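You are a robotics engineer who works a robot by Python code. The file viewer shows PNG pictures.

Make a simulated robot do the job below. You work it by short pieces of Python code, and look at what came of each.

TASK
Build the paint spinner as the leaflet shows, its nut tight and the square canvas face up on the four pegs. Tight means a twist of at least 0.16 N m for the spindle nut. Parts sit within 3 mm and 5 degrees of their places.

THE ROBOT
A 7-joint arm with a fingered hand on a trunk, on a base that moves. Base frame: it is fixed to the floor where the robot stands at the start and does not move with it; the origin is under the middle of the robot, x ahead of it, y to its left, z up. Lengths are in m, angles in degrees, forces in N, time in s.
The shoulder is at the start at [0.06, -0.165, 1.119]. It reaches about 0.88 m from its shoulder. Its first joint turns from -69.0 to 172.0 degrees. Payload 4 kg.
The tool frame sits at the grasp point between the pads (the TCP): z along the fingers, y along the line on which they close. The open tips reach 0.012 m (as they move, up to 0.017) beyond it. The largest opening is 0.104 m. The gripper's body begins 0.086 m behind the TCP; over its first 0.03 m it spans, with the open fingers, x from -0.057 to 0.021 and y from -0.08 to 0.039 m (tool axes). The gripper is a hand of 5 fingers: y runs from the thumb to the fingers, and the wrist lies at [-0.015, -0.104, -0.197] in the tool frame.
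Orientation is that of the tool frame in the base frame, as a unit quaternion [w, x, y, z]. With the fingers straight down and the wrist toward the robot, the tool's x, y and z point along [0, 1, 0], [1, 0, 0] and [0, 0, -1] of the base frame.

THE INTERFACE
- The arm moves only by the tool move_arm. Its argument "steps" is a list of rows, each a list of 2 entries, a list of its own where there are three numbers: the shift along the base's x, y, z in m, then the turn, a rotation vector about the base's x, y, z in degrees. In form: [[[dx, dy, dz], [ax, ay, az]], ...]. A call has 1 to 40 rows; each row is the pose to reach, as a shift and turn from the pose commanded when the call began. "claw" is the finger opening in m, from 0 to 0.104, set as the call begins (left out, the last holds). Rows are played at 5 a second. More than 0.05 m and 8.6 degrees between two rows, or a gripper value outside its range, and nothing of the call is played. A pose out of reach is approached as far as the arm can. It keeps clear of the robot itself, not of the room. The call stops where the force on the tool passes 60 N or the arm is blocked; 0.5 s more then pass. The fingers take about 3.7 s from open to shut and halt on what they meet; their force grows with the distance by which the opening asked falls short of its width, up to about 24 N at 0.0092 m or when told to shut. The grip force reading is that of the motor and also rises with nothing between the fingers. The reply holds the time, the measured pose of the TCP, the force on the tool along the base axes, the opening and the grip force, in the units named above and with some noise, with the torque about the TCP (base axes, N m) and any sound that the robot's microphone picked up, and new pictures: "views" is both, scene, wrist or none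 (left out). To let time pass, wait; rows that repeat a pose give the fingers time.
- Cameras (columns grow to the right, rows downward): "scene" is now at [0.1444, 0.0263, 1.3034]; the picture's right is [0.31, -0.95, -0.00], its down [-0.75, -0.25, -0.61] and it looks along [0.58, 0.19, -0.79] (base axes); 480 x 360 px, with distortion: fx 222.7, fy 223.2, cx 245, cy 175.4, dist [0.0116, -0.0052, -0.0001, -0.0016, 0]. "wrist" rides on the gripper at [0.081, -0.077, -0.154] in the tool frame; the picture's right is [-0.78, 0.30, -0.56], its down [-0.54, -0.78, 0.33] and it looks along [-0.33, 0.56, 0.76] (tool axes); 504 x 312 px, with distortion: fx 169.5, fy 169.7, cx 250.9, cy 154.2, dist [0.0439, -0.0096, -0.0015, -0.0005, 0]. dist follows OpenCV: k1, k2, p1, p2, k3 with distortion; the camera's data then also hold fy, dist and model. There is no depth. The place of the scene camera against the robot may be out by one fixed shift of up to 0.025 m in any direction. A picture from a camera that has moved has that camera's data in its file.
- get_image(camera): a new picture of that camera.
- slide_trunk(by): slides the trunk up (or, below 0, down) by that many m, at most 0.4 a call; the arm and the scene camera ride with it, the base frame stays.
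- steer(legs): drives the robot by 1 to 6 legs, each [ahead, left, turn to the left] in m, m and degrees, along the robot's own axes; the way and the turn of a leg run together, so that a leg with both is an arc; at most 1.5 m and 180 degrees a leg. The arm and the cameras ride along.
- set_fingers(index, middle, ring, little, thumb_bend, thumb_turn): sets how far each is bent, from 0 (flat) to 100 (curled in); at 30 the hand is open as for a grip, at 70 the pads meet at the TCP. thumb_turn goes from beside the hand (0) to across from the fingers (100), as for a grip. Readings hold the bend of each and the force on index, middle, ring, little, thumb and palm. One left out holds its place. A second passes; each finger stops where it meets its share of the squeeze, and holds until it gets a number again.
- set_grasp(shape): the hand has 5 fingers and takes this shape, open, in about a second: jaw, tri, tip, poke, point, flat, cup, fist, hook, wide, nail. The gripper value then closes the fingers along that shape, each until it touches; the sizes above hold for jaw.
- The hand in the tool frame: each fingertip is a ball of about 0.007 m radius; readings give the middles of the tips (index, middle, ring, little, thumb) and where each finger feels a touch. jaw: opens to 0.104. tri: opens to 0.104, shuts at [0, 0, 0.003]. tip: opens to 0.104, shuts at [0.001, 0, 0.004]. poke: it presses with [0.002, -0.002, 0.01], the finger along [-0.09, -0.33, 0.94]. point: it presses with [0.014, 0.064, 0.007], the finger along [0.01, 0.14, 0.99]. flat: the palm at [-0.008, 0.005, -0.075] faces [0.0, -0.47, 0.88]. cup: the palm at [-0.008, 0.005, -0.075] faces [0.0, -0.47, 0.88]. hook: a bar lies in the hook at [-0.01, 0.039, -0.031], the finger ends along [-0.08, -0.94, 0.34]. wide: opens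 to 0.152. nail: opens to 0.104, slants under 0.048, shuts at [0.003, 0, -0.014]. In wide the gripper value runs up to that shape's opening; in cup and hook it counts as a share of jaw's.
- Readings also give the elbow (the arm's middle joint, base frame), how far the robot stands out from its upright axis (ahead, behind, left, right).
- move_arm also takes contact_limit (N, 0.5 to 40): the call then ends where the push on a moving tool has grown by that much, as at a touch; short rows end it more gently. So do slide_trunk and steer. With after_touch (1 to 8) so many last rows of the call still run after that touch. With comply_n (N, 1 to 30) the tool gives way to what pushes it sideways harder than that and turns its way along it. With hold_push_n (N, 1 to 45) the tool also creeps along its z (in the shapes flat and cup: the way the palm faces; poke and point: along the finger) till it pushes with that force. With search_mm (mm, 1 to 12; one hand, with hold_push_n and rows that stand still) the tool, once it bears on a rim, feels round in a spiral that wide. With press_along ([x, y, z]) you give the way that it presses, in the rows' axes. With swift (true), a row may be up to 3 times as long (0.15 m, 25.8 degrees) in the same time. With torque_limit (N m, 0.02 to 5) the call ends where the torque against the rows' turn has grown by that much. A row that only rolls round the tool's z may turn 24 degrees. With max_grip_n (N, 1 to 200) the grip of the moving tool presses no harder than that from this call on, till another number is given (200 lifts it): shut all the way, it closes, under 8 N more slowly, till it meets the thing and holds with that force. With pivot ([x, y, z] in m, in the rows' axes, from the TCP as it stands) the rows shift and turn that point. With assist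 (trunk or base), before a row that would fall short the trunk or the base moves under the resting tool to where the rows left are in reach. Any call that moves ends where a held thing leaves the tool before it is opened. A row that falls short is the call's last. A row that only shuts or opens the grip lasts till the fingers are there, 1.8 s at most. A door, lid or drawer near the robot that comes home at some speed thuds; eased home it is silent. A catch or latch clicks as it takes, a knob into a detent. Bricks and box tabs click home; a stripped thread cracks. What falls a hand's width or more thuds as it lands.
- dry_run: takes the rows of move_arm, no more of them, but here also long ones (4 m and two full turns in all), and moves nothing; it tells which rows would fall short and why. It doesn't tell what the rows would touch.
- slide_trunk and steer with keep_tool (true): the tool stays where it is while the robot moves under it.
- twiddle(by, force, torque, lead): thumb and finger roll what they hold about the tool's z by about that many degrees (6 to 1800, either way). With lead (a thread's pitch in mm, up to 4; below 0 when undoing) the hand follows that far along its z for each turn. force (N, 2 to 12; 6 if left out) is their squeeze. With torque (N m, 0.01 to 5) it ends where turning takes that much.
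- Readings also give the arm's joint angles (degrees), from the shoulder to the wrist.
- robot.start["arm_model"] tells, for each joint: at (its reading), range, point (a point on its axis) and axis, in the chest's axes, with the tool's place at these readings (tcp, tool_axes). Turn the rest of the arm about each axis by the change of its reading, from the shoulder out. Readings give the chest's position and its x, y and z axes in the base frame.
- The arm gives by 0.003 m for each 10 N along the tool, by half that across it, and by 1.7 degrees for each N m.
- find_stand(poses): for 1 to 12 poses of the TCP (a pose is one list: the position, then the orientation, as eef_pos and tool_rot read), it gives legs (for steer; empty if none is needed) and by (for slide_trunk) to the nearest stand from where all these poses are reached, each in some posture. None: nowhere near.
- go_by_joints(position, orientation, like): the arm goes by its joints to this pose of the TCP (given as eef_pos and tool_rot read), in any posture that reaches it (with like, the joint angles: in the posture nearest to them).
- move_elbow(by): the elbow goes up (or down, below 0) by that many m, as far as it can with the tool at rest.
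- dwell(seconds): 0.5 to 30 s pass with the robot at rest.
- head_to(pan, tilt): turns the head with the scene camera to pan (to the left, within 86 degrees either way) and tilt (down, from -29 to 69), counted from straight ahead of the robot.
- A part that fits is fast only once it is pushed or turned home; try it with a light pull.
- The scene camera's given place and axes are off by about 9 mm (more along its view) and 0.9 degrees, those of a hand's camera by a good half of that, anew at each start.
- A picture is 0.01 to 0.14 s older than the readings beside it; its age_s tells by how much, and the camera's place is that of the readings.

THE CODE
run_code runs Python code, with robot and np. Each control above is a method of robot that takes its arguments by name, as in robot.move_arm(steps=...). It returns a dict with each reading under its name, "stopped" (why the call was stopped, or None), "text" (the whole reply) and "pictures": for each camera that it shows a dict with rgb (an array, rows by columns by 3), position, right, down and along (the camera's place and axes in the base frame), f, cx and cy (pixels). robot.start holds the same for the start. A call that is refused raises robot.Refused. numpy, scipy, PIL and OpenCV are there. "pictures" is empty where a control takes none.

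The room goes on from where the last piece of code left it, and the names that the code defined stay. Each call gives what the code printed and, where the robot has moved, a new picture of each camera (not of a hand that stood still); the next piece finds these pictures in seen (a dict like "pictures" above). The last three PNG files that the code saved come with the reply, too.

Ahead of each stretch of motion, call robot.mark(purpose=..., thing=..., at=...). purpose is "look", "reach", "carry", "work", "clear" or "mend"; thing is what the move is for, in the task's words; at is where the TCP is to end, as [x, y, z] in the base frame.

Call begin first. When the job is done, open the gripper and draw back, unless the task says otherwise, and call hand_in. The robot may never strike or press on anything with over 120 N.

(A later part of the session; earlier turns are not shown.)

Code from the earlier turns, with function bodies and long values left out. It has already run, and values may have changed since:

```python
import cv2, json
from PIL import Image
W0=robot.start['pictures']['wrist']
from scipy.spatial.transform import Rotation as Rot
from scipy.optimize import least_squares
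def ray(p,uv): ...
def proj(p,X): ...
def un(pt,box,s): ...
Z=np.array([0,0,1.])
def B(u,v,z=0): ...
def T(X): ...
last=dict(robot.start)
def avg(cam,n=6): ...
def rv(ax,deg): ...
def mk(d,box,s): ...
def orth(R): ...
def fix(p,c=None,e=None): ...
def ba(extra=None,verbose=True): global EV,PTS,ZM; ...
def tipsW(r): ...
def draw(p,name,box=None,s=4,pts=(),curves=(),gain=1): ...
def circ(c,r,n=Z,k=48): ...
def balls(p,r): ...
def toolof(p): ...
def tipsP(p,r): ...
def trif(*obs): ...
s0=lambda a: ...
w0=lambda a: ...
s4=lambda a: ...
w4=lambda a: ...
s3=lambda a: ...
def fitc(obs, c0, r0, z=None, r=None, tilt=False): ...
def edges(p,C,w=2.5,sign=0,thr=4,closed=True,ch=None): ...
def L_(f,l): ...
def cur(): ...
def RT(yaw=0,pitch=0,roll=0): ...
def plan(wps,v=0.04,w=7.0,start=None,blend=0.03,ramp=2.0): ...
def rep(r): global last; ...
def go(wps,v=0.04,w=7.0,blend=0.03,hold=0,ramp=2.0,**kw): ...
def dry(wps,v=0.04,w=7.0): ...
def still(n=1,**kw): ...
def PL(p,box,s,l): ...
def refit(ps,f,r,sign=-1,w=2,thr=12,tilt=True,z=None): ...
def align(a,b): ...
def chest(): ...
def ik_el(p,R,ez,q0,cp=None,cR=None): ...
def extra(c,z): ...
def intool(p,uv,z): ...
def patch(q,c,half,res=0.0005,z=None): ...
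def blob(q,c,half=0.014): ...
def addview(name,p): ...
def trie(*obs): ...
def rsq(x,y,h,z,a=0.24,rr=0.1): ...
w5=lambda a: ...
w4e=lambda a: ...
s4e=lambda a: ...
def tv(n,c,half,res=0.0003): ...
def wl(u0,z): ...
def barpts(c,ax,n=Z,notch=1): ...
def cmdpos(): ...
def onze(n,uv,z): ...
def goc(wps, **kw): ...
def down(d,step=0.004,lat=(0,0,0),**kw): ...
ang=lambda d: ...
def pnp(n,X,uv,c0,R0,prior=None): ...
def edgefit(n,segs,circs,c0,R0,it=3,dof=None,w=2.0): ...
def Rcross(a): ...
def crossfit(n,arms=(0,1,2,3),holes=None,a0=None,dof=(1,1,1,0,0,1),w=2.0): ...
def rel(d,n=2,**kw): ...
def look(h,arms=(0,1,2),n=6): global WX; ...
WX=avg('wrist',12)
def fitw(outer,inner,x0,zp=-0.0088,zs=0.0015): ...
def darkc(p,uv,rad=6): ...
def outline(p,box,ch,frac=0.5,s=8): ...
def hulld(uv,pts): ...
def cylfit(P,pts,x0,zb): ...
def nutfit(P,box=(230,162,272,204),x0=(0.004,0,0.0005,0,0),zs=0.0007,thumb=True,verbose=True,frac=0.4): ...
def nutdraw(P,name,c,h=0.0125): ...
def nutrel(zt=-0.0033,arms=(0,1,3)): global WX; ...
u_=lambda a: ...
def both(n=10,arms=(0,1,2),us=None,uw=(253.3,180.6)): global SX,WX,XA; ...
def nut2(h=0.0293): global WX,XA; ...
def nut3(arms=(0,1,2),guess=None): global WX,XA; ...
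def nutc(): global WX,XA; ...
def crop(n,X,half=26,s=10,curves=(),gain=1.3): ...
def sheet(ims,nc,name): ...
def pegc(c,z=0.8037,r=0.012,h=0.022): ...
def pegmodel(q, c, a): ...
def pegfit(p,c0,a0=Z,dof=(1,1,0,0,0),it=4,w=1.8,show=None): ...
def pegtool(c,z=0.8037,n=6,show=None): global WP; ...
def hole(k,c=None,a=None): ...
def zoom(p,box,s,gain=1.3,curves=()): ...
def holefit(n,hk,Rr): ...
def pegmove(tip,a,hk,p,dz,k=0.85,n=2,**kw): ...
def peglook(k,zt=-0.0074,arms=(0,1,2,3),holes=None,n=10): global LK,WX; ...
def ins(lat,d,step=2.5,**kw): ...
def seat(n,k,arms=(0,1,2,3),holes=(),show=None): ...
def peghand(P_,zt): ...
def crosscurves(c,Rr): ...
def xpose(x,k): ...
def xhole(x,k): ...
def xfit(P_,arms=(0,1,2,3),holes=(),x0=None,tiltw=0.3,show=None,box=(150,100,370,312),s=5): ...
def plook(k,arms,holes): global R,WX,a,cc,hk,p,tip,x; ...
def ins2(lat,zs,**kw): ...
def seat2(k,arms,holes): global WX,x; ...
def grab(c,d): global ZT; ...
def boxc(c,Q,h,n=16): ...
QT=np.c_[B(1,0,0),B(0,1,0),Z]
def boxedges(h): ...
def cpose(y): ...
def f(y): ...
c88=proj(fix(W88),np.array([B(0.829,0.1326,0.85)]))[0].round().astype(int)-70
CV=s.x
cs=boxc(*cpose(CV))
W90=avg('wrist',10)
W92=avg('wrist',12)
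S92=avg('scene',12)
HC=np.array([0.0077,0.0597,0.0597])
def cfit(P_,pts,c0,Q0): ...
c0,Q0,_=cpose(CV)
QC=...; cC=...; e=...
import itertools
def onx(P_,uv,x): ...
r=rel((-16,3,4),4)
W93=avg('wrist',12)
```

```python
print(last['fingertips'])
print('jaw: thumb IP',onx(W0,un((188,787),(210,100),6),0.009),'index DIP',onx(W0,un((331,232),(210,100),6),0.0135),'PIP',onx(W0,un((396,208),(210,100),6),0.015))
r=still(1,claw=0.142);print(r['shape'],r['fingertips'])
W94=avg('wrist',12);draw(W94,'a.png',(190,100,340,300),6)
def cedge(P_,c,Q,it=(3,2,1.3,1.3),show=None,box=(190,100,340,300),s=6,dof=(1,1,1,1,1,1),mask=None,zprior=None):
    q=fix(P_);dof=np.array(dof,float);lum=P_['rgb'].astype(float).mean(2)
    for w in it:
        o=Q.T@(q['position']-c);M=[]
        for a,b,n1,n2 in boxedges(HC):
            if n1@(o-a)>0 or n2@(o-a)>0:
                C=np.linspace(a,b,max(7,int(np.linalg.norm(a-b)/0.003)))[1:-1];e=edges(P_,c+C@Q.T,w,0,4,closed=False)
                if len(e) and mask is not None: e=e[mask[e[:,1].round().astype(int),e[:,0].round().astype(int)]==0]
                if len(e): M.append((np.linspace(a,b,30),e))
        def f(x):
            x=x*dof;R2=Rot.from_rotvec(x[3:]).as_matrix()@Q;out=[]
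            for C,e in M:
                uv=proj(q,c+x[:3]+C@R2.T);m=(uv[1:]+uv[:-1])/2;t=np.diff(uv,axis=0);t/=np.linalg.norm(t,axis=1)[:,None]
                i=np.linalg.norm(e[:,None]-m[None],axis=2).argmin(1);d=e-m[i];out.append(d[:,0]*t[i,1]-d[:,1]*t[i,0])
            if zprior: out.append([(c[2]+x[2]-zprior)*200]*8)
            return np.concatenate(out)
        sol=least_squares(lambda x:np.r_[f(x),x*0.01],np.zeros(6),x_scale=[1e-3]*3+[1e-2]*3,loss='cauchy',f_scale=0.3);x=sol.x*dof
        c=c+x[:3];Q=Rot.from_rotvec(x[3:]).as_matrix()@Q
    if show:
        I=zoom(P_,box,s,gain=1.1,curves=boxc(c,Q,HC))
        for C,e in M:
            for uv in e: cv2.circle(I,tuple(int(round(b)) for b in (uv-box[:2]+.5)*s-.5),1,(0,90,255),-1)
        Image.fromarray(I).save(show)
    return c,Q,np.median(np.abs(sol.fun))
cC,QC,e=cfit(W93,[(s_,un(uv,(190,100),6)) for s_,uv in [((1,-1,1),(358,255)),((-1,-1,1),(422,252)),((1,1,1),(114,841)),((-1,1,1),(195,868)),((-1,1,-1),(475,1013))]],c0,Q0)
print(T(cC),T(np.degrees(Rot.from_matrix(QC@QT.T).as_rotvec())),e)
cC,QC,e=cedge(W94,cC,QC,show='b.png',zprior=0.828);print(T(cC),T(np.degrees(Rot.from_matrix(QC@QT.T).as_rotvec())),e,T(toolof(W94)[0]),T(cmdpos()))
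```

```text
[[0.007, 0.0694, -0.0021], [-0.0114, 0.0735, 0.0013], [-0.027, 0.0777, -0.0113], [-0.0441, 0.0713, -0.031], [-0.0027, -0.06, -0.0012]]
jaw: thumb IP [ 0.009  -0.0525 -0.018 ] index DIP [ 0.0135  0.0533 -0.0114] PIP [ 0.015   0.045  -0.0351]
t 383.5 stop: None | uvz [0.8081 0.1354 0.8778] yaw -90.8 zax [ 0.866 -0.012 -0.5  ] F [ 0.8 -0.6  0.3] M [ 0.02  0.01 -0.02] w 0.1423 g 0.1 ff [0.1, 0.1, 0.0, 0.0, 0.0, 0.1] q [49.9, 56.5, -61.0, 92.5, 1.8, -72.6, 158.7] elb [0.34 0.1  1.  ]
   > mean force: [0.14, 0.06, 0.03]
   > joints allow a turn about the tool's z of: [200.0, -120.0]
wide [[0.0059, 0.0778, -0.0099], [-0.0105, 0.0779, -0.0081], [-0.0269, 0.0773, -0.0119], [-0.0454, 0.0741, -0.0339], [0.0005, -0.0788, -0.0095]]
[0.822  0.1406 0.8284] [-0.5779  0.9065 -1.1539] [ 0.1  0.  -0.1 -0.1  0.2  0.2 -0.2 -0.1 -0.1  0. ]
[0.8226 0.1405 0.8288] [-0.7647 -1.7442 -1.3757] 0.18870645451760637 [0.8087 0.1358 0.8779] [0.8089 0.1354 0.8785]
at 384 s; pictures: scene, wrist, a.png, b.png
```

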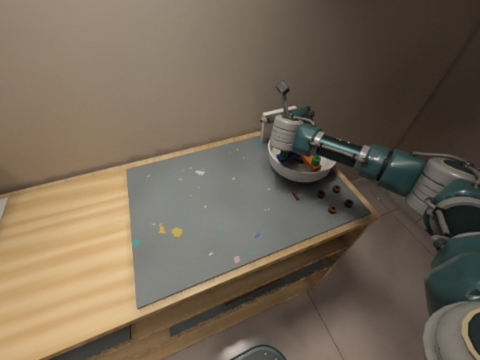

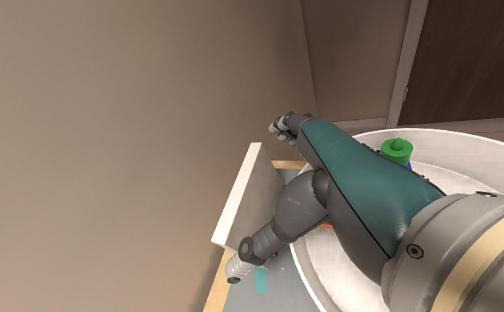

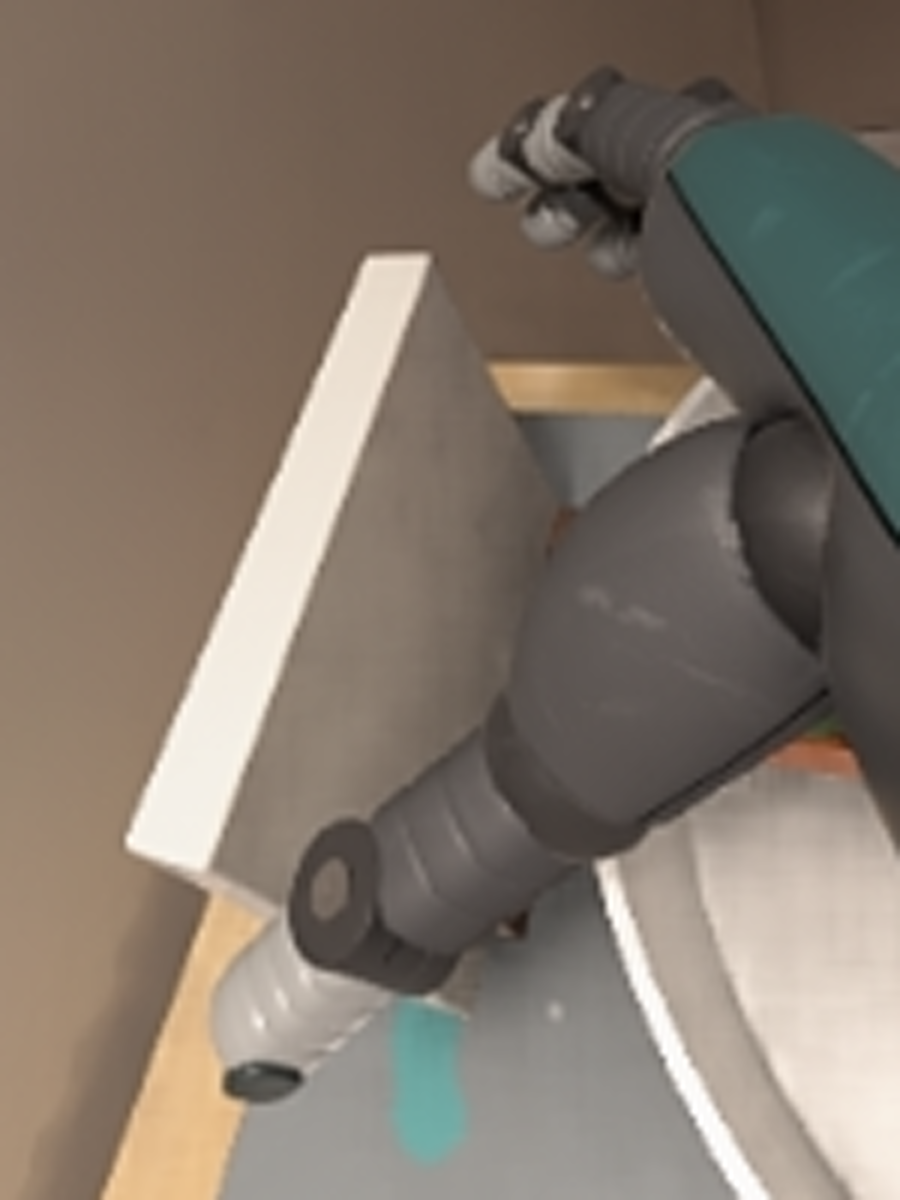

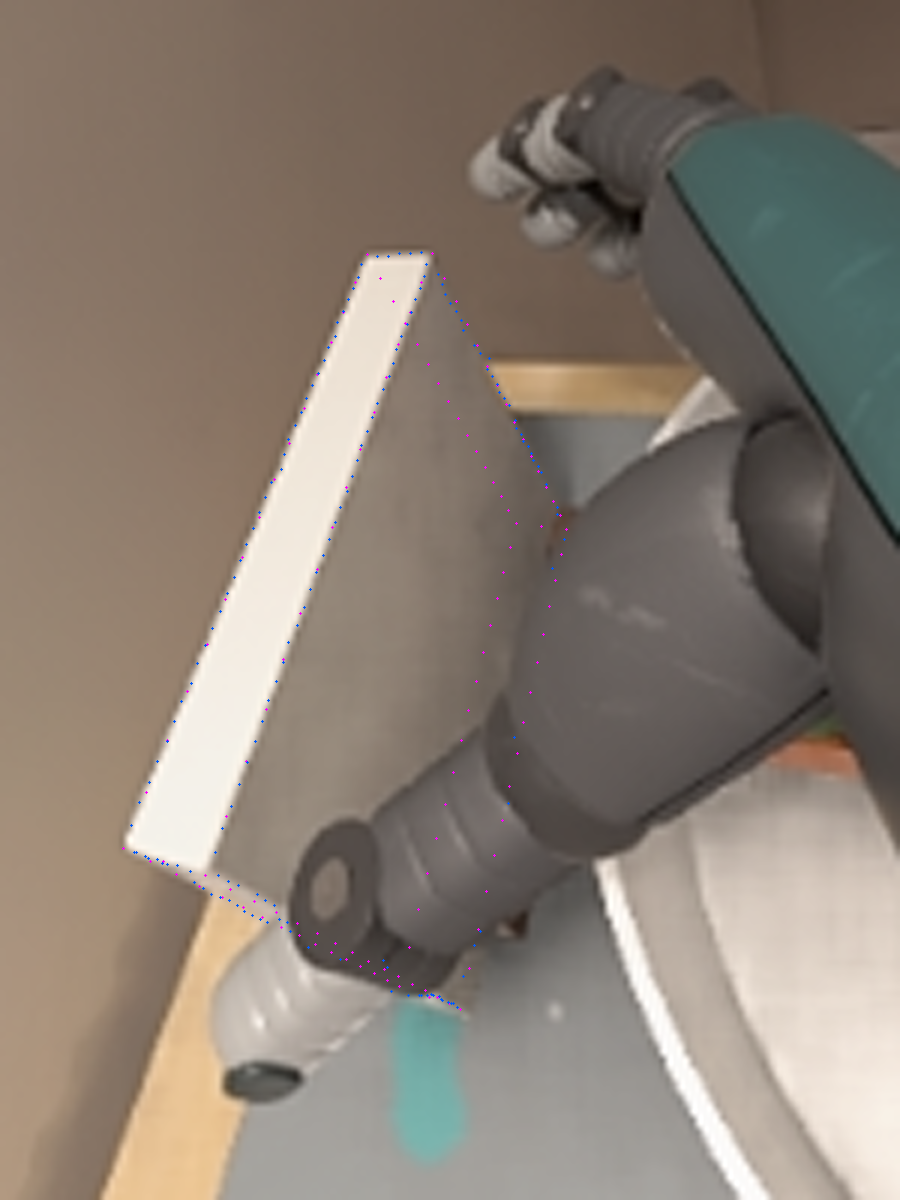

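```python
robot.mark(purpose='mend',thing='square canvas',at=B(0.8275,0.142,0.874).tolist())
r=rep(robot.move_arm(steps=[[(B(*d)*1e-3).tolist(),[0,0,-0.3]] for d in [(2,4,-1),(7,6.5,-3),(13,6.5,-4),(19,6.5,-4)]],contact_limit=2.5))
W95=avg('wrist',12);p,R=toolof(W95)
cC,QC,e=cedge(W95,B(0.8215,0.1405,0.8283),rv(Z,-1)@QT,show='b.png',zprior=0.828);print(T(cC),T(np.degrees(Rot.from_matrix(QC@QT.T).as_rotvec())),e,T(p))
print('tips in canvas',((p+np.array(r['fingertips'])@R.T-cC)@QC*1e3).round(1),'tcp',(p-cC)@QC*1e3)
```

```text
t 384.9 stop: None | uvz [0.8298 0.1437 0.8739] yaw -90.7 zax [ 0.866 -0.01  -0.5  ] F [-0.2 -0.3  0.7] M [ 0.01  0.   -0.01] w 0.1428 g 0.1 ff [0.0, 0.0, 0.0, 0.0, 0.0, 0.0] q [51.2, 52.6, -60.8, 87.6, 1.0, -71.5, 157.3] elb [0.36 0.11 0.99]
   > joints allow a turn about the tool's z of: [200.0, -170.0]
[0.8231 0.1407 0.8286] [ 1.0841 -0.3889 -0.3164] 0.20001854587955076 [0.8307 0.144  0.8749]
tips in canvas [[  1.8 -73.3  57.4]
 [ -4.9 -73.6  42.3]
 [-17.2 -75.4  30. ]
 [-44.8 -69.8  25.1]
 [  0.6  83.2  50.1]] tcp [ 7.9253  4.2483 46.1009]
at 385 s; pictures: scene, wrist, b.png
```

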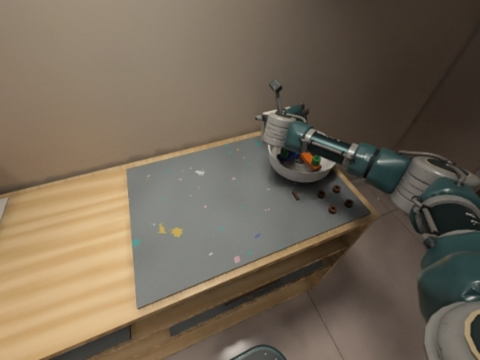

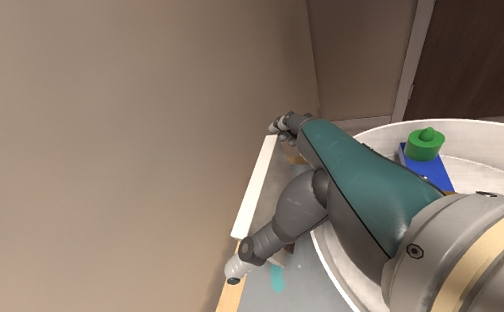

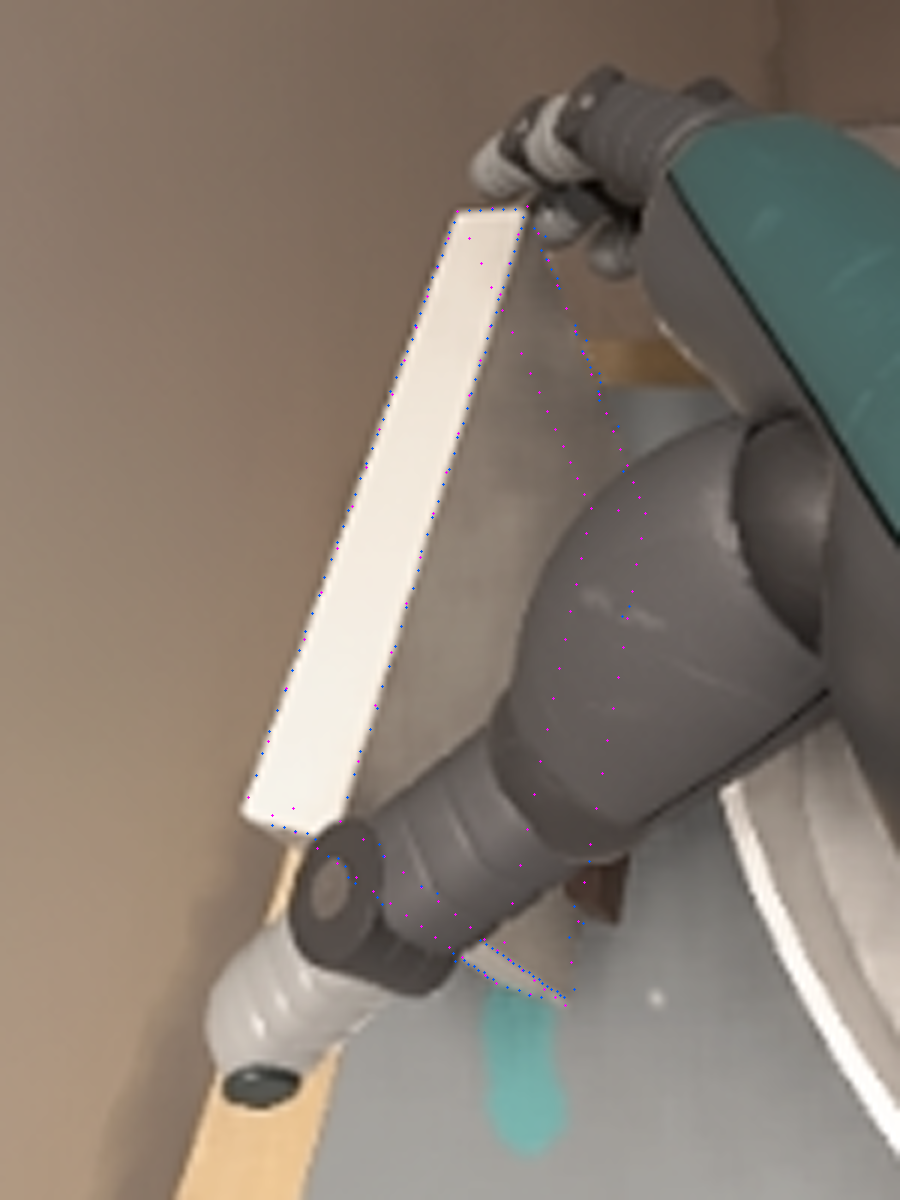

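```python
def clook(c,Q,zp=None,**kw):
    global WX,p,R,cC,QC
    WX=avg('wrist',12);p,R=toolof(WX);cC,QC,e=cedge(WX,c,Q,show='b.png',zprior=zp,**kw);print('canvas',T(cC),'normal',T(-QC[:,0]),'edge',T(QC[:,1]),round(e,2),'tcp',T(p))
    print('tips in canvas',((p+np.array(last['fingertips'])@R.T-cC)@QC*1e3).round(1).tolist(),'tcp',(p-cC)@QC*1e3)
r=rep(robot.move_arm(steps=[[(B(-0.5,-1.6,-0.5)*1e-3).tolist(),[0,0,0]]]*2,claw=0.126));print(r['fingertips'])
clook(cC,QC,0.828)
```

```text
t 385.8 stop: None | uvz [0.8282 0.1405 0.8753] yaw -90.8 zax [ 0.866 -0.012 -0.5  ] F [-0.7 -0.8  0.3] M [-0.01 -0.    0.01] w 0.1272 g 7.6 ff [0.8, 0.0, 0.0, 0.0, 0.1, 0.0] q [51.1, 52.9, -60.7, 87.8, 1.0, -71.4, 157.3] elb [0.36 0.11 0.99]
   > touch: [[0.0071, 0.059, -0.0186], -, -, -, -]
   > joints allow a turn about the tool's z of: [200.0, -120.0]
[[0.006, 0.0707, -0.0036], [-0.0115, 0.0699, -0.0036], [-0.0272, 0.0708, -0.0051], [-0.0434, 0.0681, -0.0269], [-0.0002, -0.0718, -0.0057]]
canvas [0.8232 0.1412 0.8273] normal [-0.9997  0.0123  0.0218] edge [0.0124 0.9999 0.0039] 0.2 tcp [0.8279 0.1422 0.8736]
tips in canvas [[3.3, -69.4, 53.4], [-5.1, -68.6, 38.0], [-13.9, -69.5, 25.0], [-40.8, -66.8, 21.2], [-1.3, 73.1, 48.9]] tcp [ 3.6755  1.2684 46.3787]
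at 386 s; pictures: scene, wrist, b.png
```

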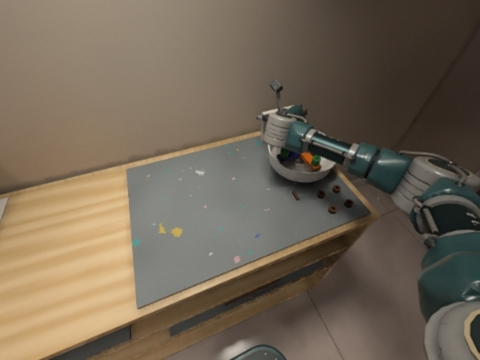

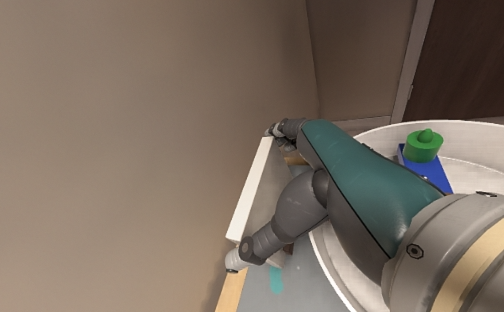

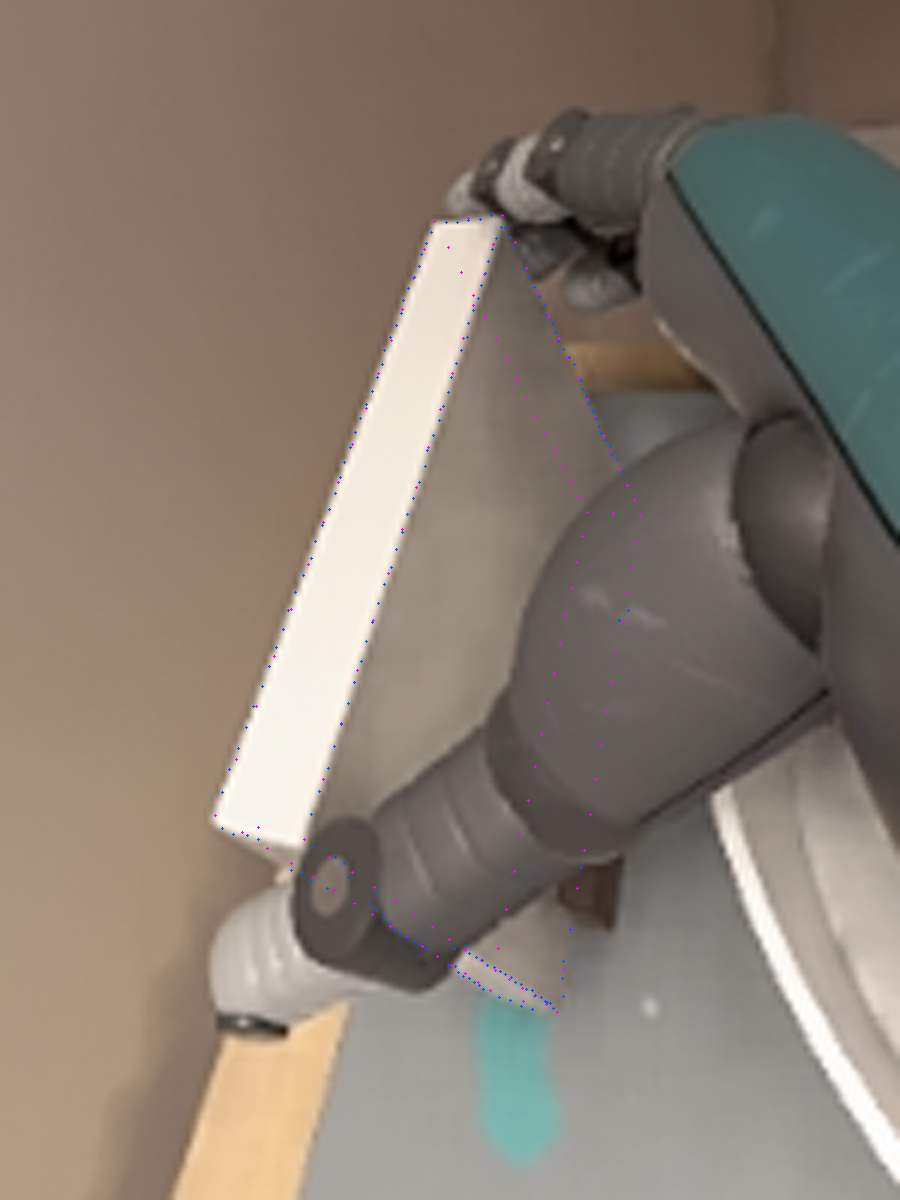

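```python
r=rep(robot.move_arm(steps=[[(B(1.0,-1.5,-3.5)*1e-3).tolist(),[0,0,0]]],contact_limit=2.5))
r=still(1,claw=0.117);print(r['fingertips'])
clook(cC,QC,0.828)
```

```text
t 386.8 stop: stopped in row 1: the force on the tool changed by as much as was asked; the commanded pose now lies on the row's line, as far along as the tool got | uvz [0.8294 0.1401 0.8714] yaw -90.8 zax [ 0.866 -0.012 -0.5  ] F [-0.3  0.1 -0.3] M [-0.04  0.02 -0.03] w 0.1226 g 2.6 ff [1.1, 0.0, 0.0, 0.0, 0.7, 0.0] q [51.0, 52.8, -60.7, 87.3, 0.9, -71.1, 157.4] elb [0.36 0.11 0.99]
   > touch: [[0.0067, 0.0575, -0.0103], -, -, -, [0.0001, -0.0626, -0.0059]]
   > joints allow a turn about the tool's z of: [200.0, -120.0]
   > stopped in row 1: the force on the tool changed by as much as was asked; the commanded pose now lies on the row's line, as far along as the tool got
t 387.7 stop: None | uvz [0.8283 0.1401 0.8733] yaw -90.5 zax [ 0.867 -0.006 -0.498] F [ 0.3 -0.2 -0.7] M [0.03 0.01 0.05] w 0.1188 g 3.9 ff [4.4, 0.5, 0.0, 0.0, 5.6, 0.0] q [50.9, 52.9, -60.6, 87.5, 1.0, -70.9, 157.4] elb [0.36 0.11 0.99]
   > mean force: [-0.62, 0.58, 0.04]
   > touch: [[0.0066, 0.0573, -0.0103], [-0.0102, 0.0587, -0.0001], -, -, [-0.0003, -0.0624, -0.0047]]
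   > joints allow a turn about the tool's z of: [200.0, -120.0]
[[0.0064, 0.0651, -0.0013], [-0.0119, 0.0651, -0.0005], [-0.0271, 0.0621, -0.0005], [-0.0431, 0.0576, -0.0205], [-0.0004, -0.068, -0.0033]]
canvas [0.8242 0.1406 0.828 ] normal [-0.9997 -0.0108  0.0236] edge [-0.0109  0.9999 -0.0042] 0.24 tcp [0.8283 0.14   0.8712]
tips in canvas [[3.7, -66.0, 48.9], [-4.3, -65.7, 32.4], [-11.5, -62.4, 19.1], [-36.6, -57.3, 14.6], [1.4, 67.2, 45.1]] tcp [ 3.121  -0.8038 43.2311]
at 388 s; pictures: scene, wrist, b.png
```

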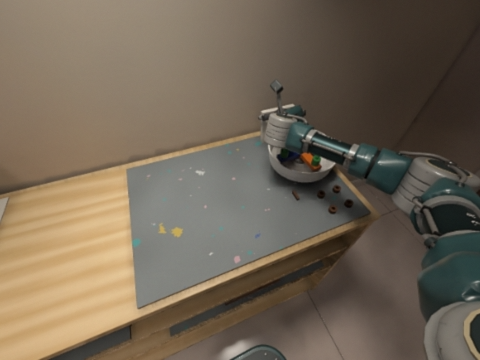

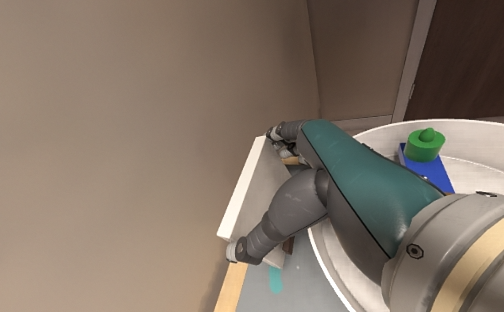

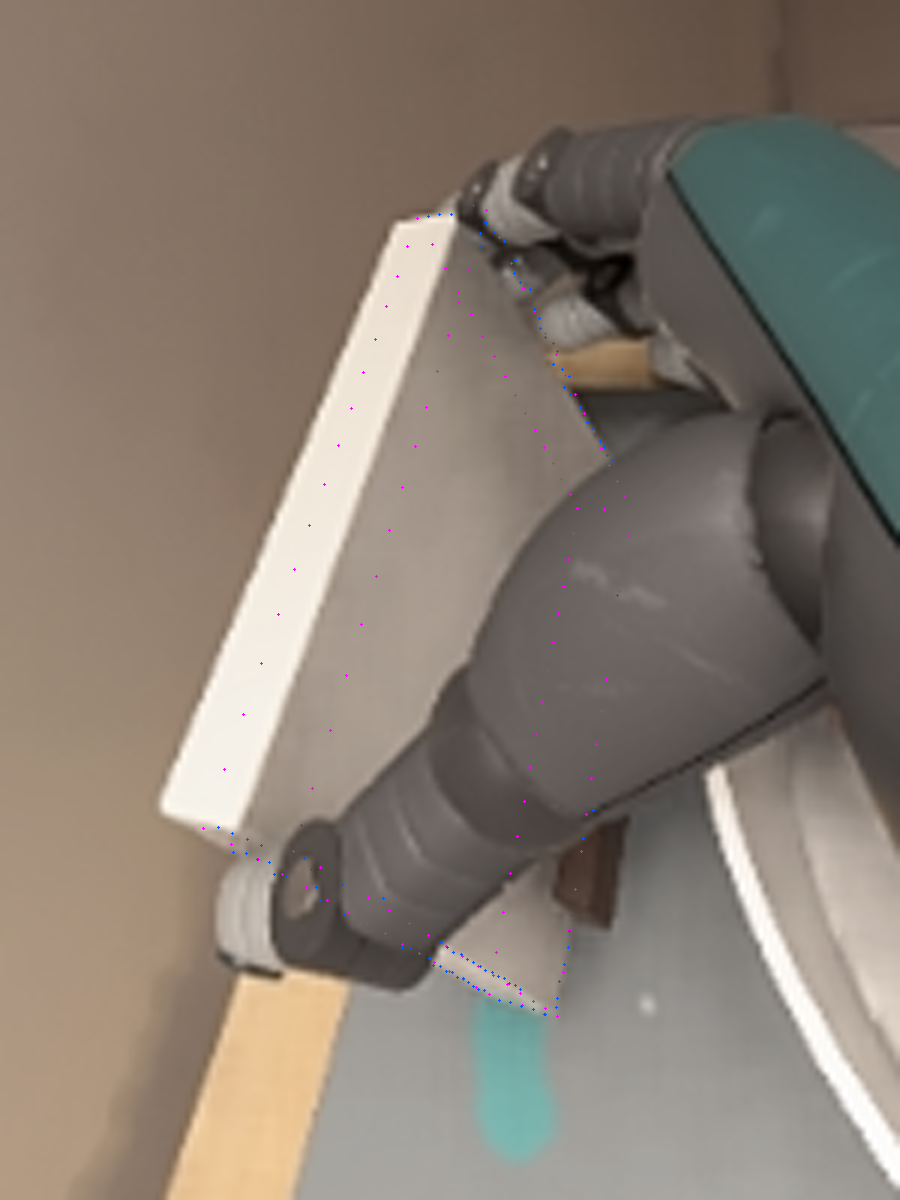

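```python
def cman(P_,uvs,box=(190,100),s=6):
    c,Q,e=cfit(P_,[(s_,un(uv,box,s)) for s_,uv in zip([(1,-1,1),(-1,-1,1),(1,1,1),(-1,1,1),(-1,1,-1)],uvs)],cC,QC);print(e);return c,Q
cC,QC=cman(WX,[(398,222),(461,213),(158,810),(240,834),(556,1017)]);clook(cC,QC,0.829)
print(last['touch'] if 'touch' in last else None)
print([((p+R@np.array(t)-cC)@QC*1e3).round(1) for t in [[0.0066, 0.0573, -0.0103], [-0.0102, 0.0587, -0.0001],[-0.0003, -0.0624, -0.0047]]])
```

```text
[-0.   0.   0.1 -0.1  0.3  0.2 -0.2 -0.2 -0.1  0. ]
canvas [0.8269 0.1405 0.8286] normal [-0.9953  0.0183  0.0953] edge [ 0.0184  0.9998 -0.0004] 0.14 tcp [0.8283 0.14   0.8712]
tips in canvas [[-0.6, -65.7, 48.6], [-7.4, -65.6, 31.6], [-13.7, -62.6, 17.8], [-38.6, -58.3, 11.5], [-6.4, 67.4, 43.8]] tcp [-2.6137 -0.539  42.531 ]
[[0.0066, 0.0573, -0.0103], [-0.0102, 0.0587, -0.0001], None, None, [-0.0003, -0.0624, -0.0047]]
[array([ -8.8, -57.9,  52.5]), array([ -6.4, -59.2,  33. ]), array([-7.6, 61.8, 44.5])]
at 388 s; pictures: b.png
```

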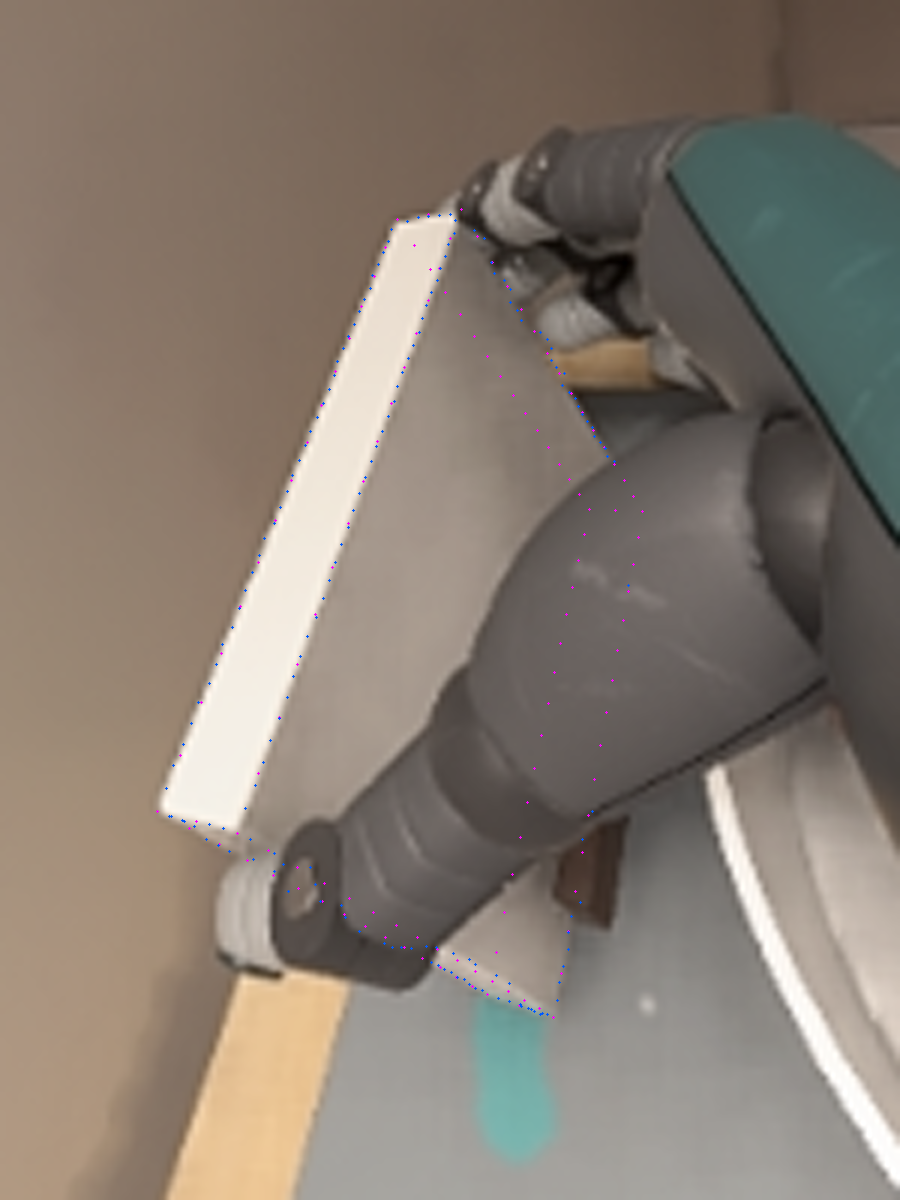

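```python
print('thumb IP',onx(WX,un((300,885),(190,100),6),0.009),'index DIP',onx(WX,un((478,195),(190,100),6),0.0135))
r=rep(robot.move_arm(steps=[[(B(6.5,0,-0.5)*1e-3*f).tolist(),(B(0,4,0)*min(1,f*1.3)).tolist()] for f in (0.05,0.3,0.65,1)],claw=0.123,contact_limit=5));print(r['fingertips'])
clook(cC,QC,0.829,it=(4,3,2,1.3,1.3))
```

```text
thumb IP [ 0.009  -0.0644 -0.0238] index DIP [ 0.0135  0.0603 -0.0172]
t 389.0 stop: None | uvz [0.8348 0.1406 0.8718] yaw -91.2 zax [ 0.829 -0.02  -0.559] F [0.  0.3 1.9] M [-0.    0.01 -0.1 ] w 0.1225 g 0.0 ff [1.1, 0.1, 0.0, 0.0, 1.6, 0.1] q [53.2, 51.3, -60.5, 85.1, 4.9, -72.7, 151.9] elb [0.37 0.11 0.99]
   > touch: [[0.008, 0.0584, -0.0162], -, -, -, [-0.0006, -0.0623, -0.0117]]
   > joints allow a turn about the tool's z of: [190.0, -110.0]
[[0.0055, 0.0688, -0.0037], [-0.0111, 0.0661, -0.0011], [-0.0271, 0.0641, -0.0016], [-0.0435, 0.0602, -0.0214], [-0.0014, -0.0706, -0.0039]]
canvas [0.8281 0.1414 0.8289] normal [-0.9937  0.0178  0.1109] edge [0.0181 0.9998 0.0014] 0.2 tcp [0.8356 0.14   0.8718]
tips in canvas [[1.7, -70.0, 50.2], [-3.7, -67.3, 34.3], [-11.5, -65.3, 20.3], [-36.7, -61.3, 15.0], [-1.2, 69.4, 43.9]] tcp [ 2.6951 -1.225  43.4685]
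at 389 s; pictures: scene, wrist, b.png
```

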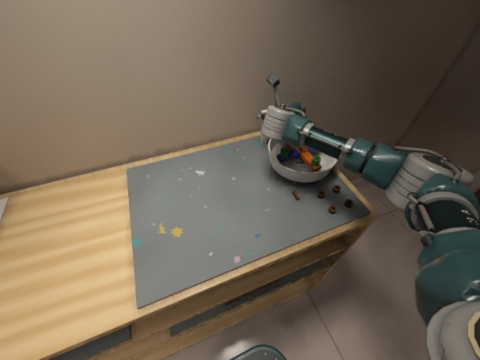

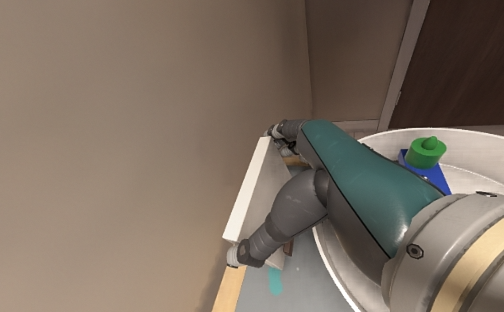

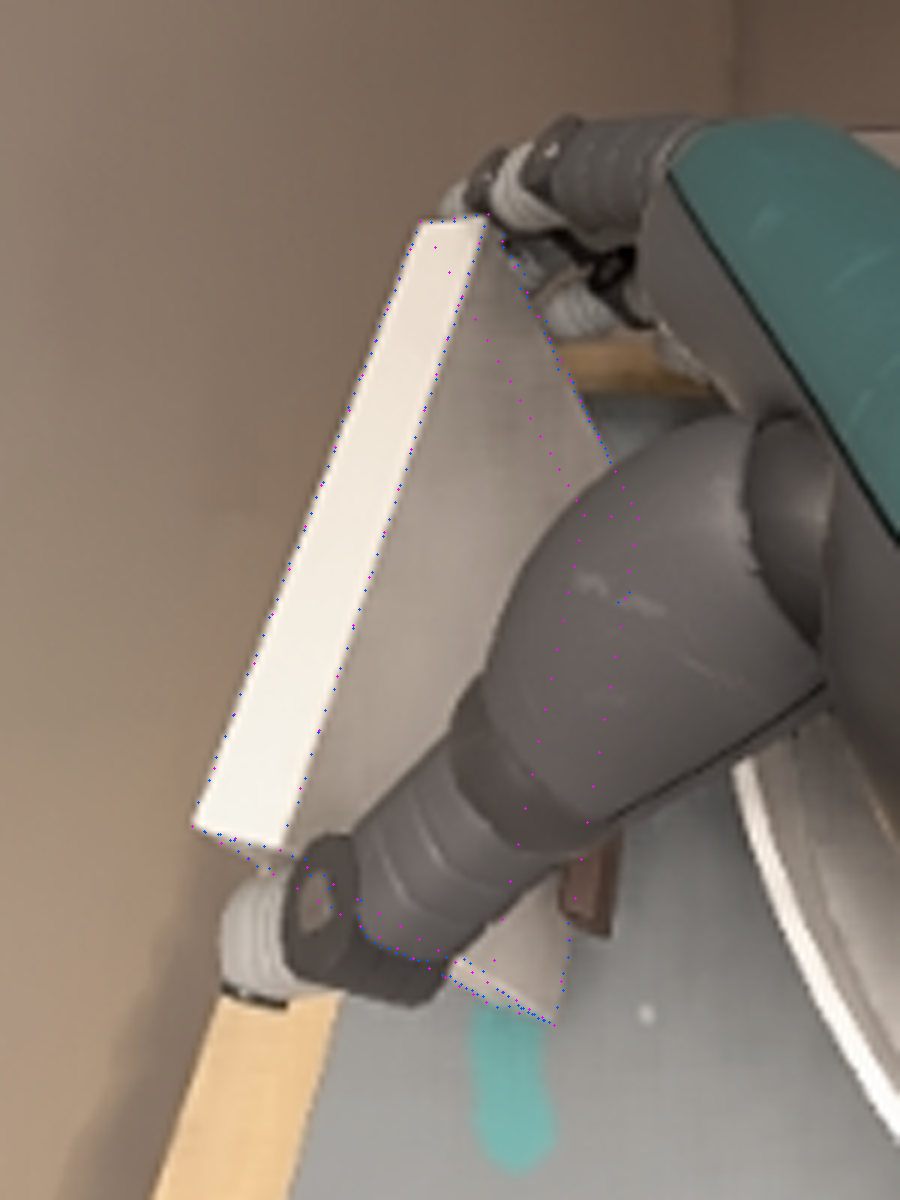

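```python
r=still(1,claw=0.111);print(r['fingertips'])
clook(cC,QC,0.829,it=(4,3,2,1.3,1.3))
```

```text
t 390.0 stop: None | uvz [0.8335 0.1405 0.8731] yaw -91.2 zax [ 0.829 -0.02  -0.559] F [-6.3  1.6  0. ] M [ 0.03 -0.04  0.05] w 0.1178 g 16.2 ff [10.3, 3.9, 2.2, 0.0, 18.4, 0.0] q [53.1, 51.4, -60.5, 85.3, 4.9, -72.8, 152.0] elb [0.37 0.11 0.99]
   > mean force: [-2.54, 1.54, 0.78]
   > touch: [[0.0087, 0.0603, -0.0149], [-0.0118, 0.06, 0.0005], [-0.026, 0.0589, 0.0032], -, [-0.0005, -0.0602, -0.0097]]
   > joints allow a turn about the tool's z of: [190.0, -110.0]
[[0.0063, 0.0673, -0.0018], [-0.0114, 0.0644, 0.0005], [-0.0283, 0.0623, -0.0012], [-0.0437, 0.0599, -0.0215], [-0.0006, -0.0659, -0.0017]]
canvas [0.8287 0.1418 0.829 ] normal [-0.9942  0.0158  0.1061] edge [0.0164 0.9999 0.005 ] 0.2 tcp [0.8345 0.1424 0.8725]
tips in canvas [[2.3, -66.4, 50.7], [-4.0, -63.6, 33.9], [-13.4, -61.5, 19.8], [-38.5, -59.1, 15.6], [-0.4, 66.8, 43.8]] tcp [ 1.1324  0.8565 43.8798]
at 390 s; pictures: scene, wrist, b.png
```

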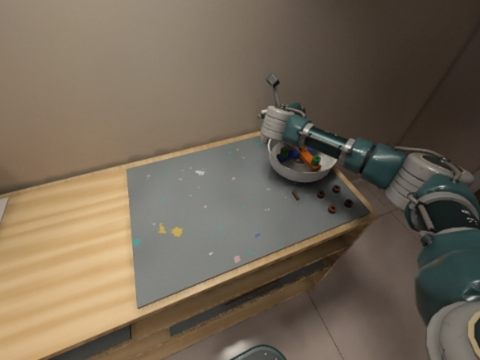

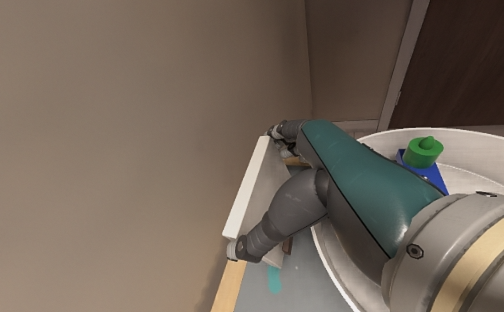

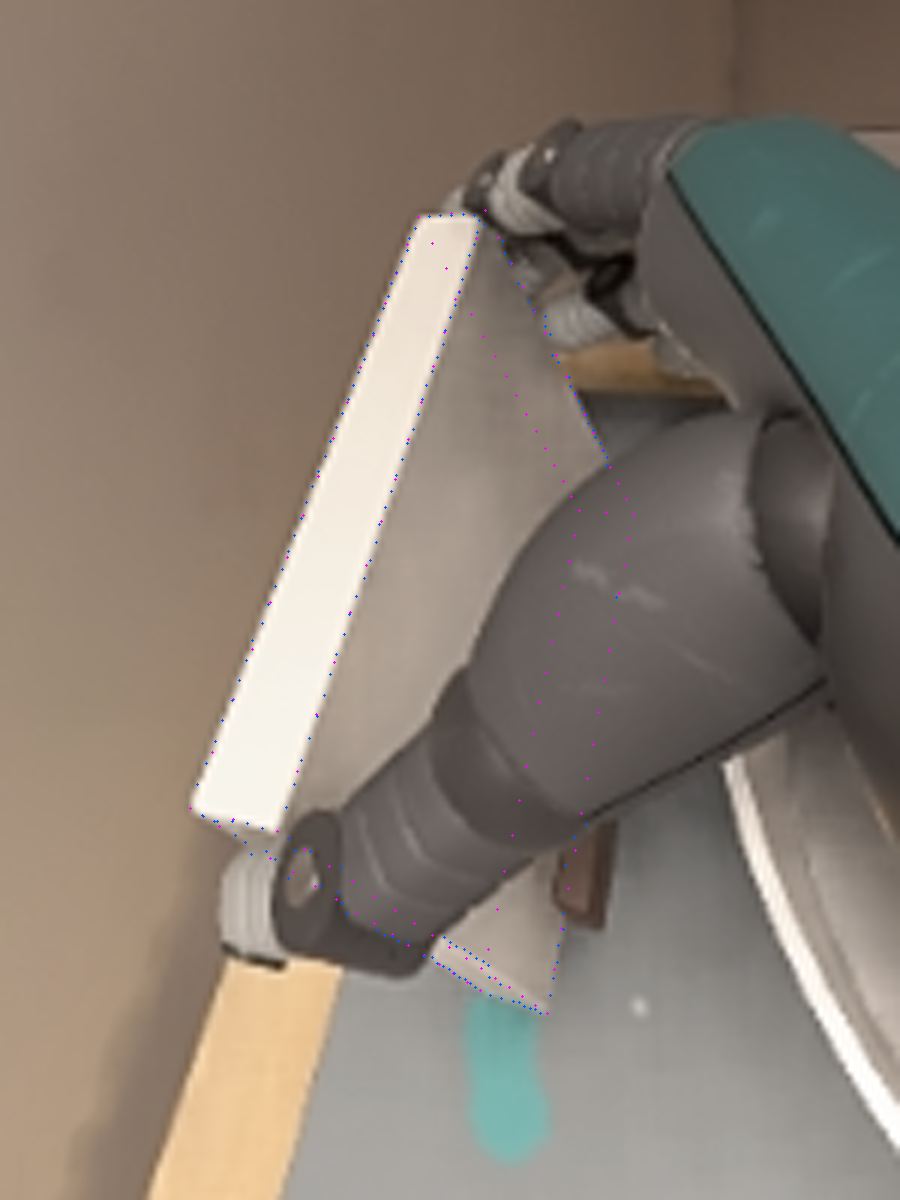

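```python
robot.mark(purpose='carry',thing='square canvas',at=B(0.677,0.180,0.863).tolist())
r=rep(robot.move_arm(steps=[[(B(*d)*1e-3).tolist(),[0,0,0]] for d in [(-3.5,0,1),(-4.5,0,4),(-4.5,0,8),(-4.5,0,12)]]));print(r['fingertips'])
HT=(R.T@(cC-p),R.T@QC)
p,R=cur();clook(p+R@HT[0],R@HT[1],it=(4,3,2,1.3,1.3))
```

```text
t 391.2 stop: None | uvz [0.8311 0.1392 0.8835] yaw -91.1 zax [ 0.829 -0.019 -0.559] F [ 1.4  0.3 -0.9] M [-0.04  0.01 -0.02] w 0.1179 g 15.9 ff [13.6, 5.2, 1.8, 0.1, 20.1, 0.0] q [53.4, 52.4, -59.7, 87.0, 5.6, -73.9, 151.0] elb [0.37 0.11 1.  ]
   > touch: [[0.0067, 0.0609, -0.013], [-0.0106, 0.0606, 0.0002], [-0.0258, 0.0608, 0.0037], -, [0.0015, -0.059, -0.0082]]
   > joints allow a turn about the tool's z of: [190.0, -110.0]
[[0.0063, 0.0673, -0.0018], [-0.0111, 0.0659, 0.0008], [-0.0284, 0.0616, -0.0002], [-0.0437, 0.0599, -0.0215], [-0.0004, -0.0652, -0.001]]
canvas [0.8278 0.1385 0.8402] normal [-0.9958  0.0209  0.0894] edge [0.0212 0.9998 0.0027] 0.2 tcp [0.8319 0.1398 0.8837]
tips in canvas [[1.6, -65.8, 50.2], [-4.5, -64.4, 33.7], [-13.7, -60.2, 19.1], [-39.7, -58.5, 15.9], [-1.0, 66.7, 43.6]] tcp [ 0.1359  1.5137 43.6768]
at 391 s; pictures: scene, wrist, b.png
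```

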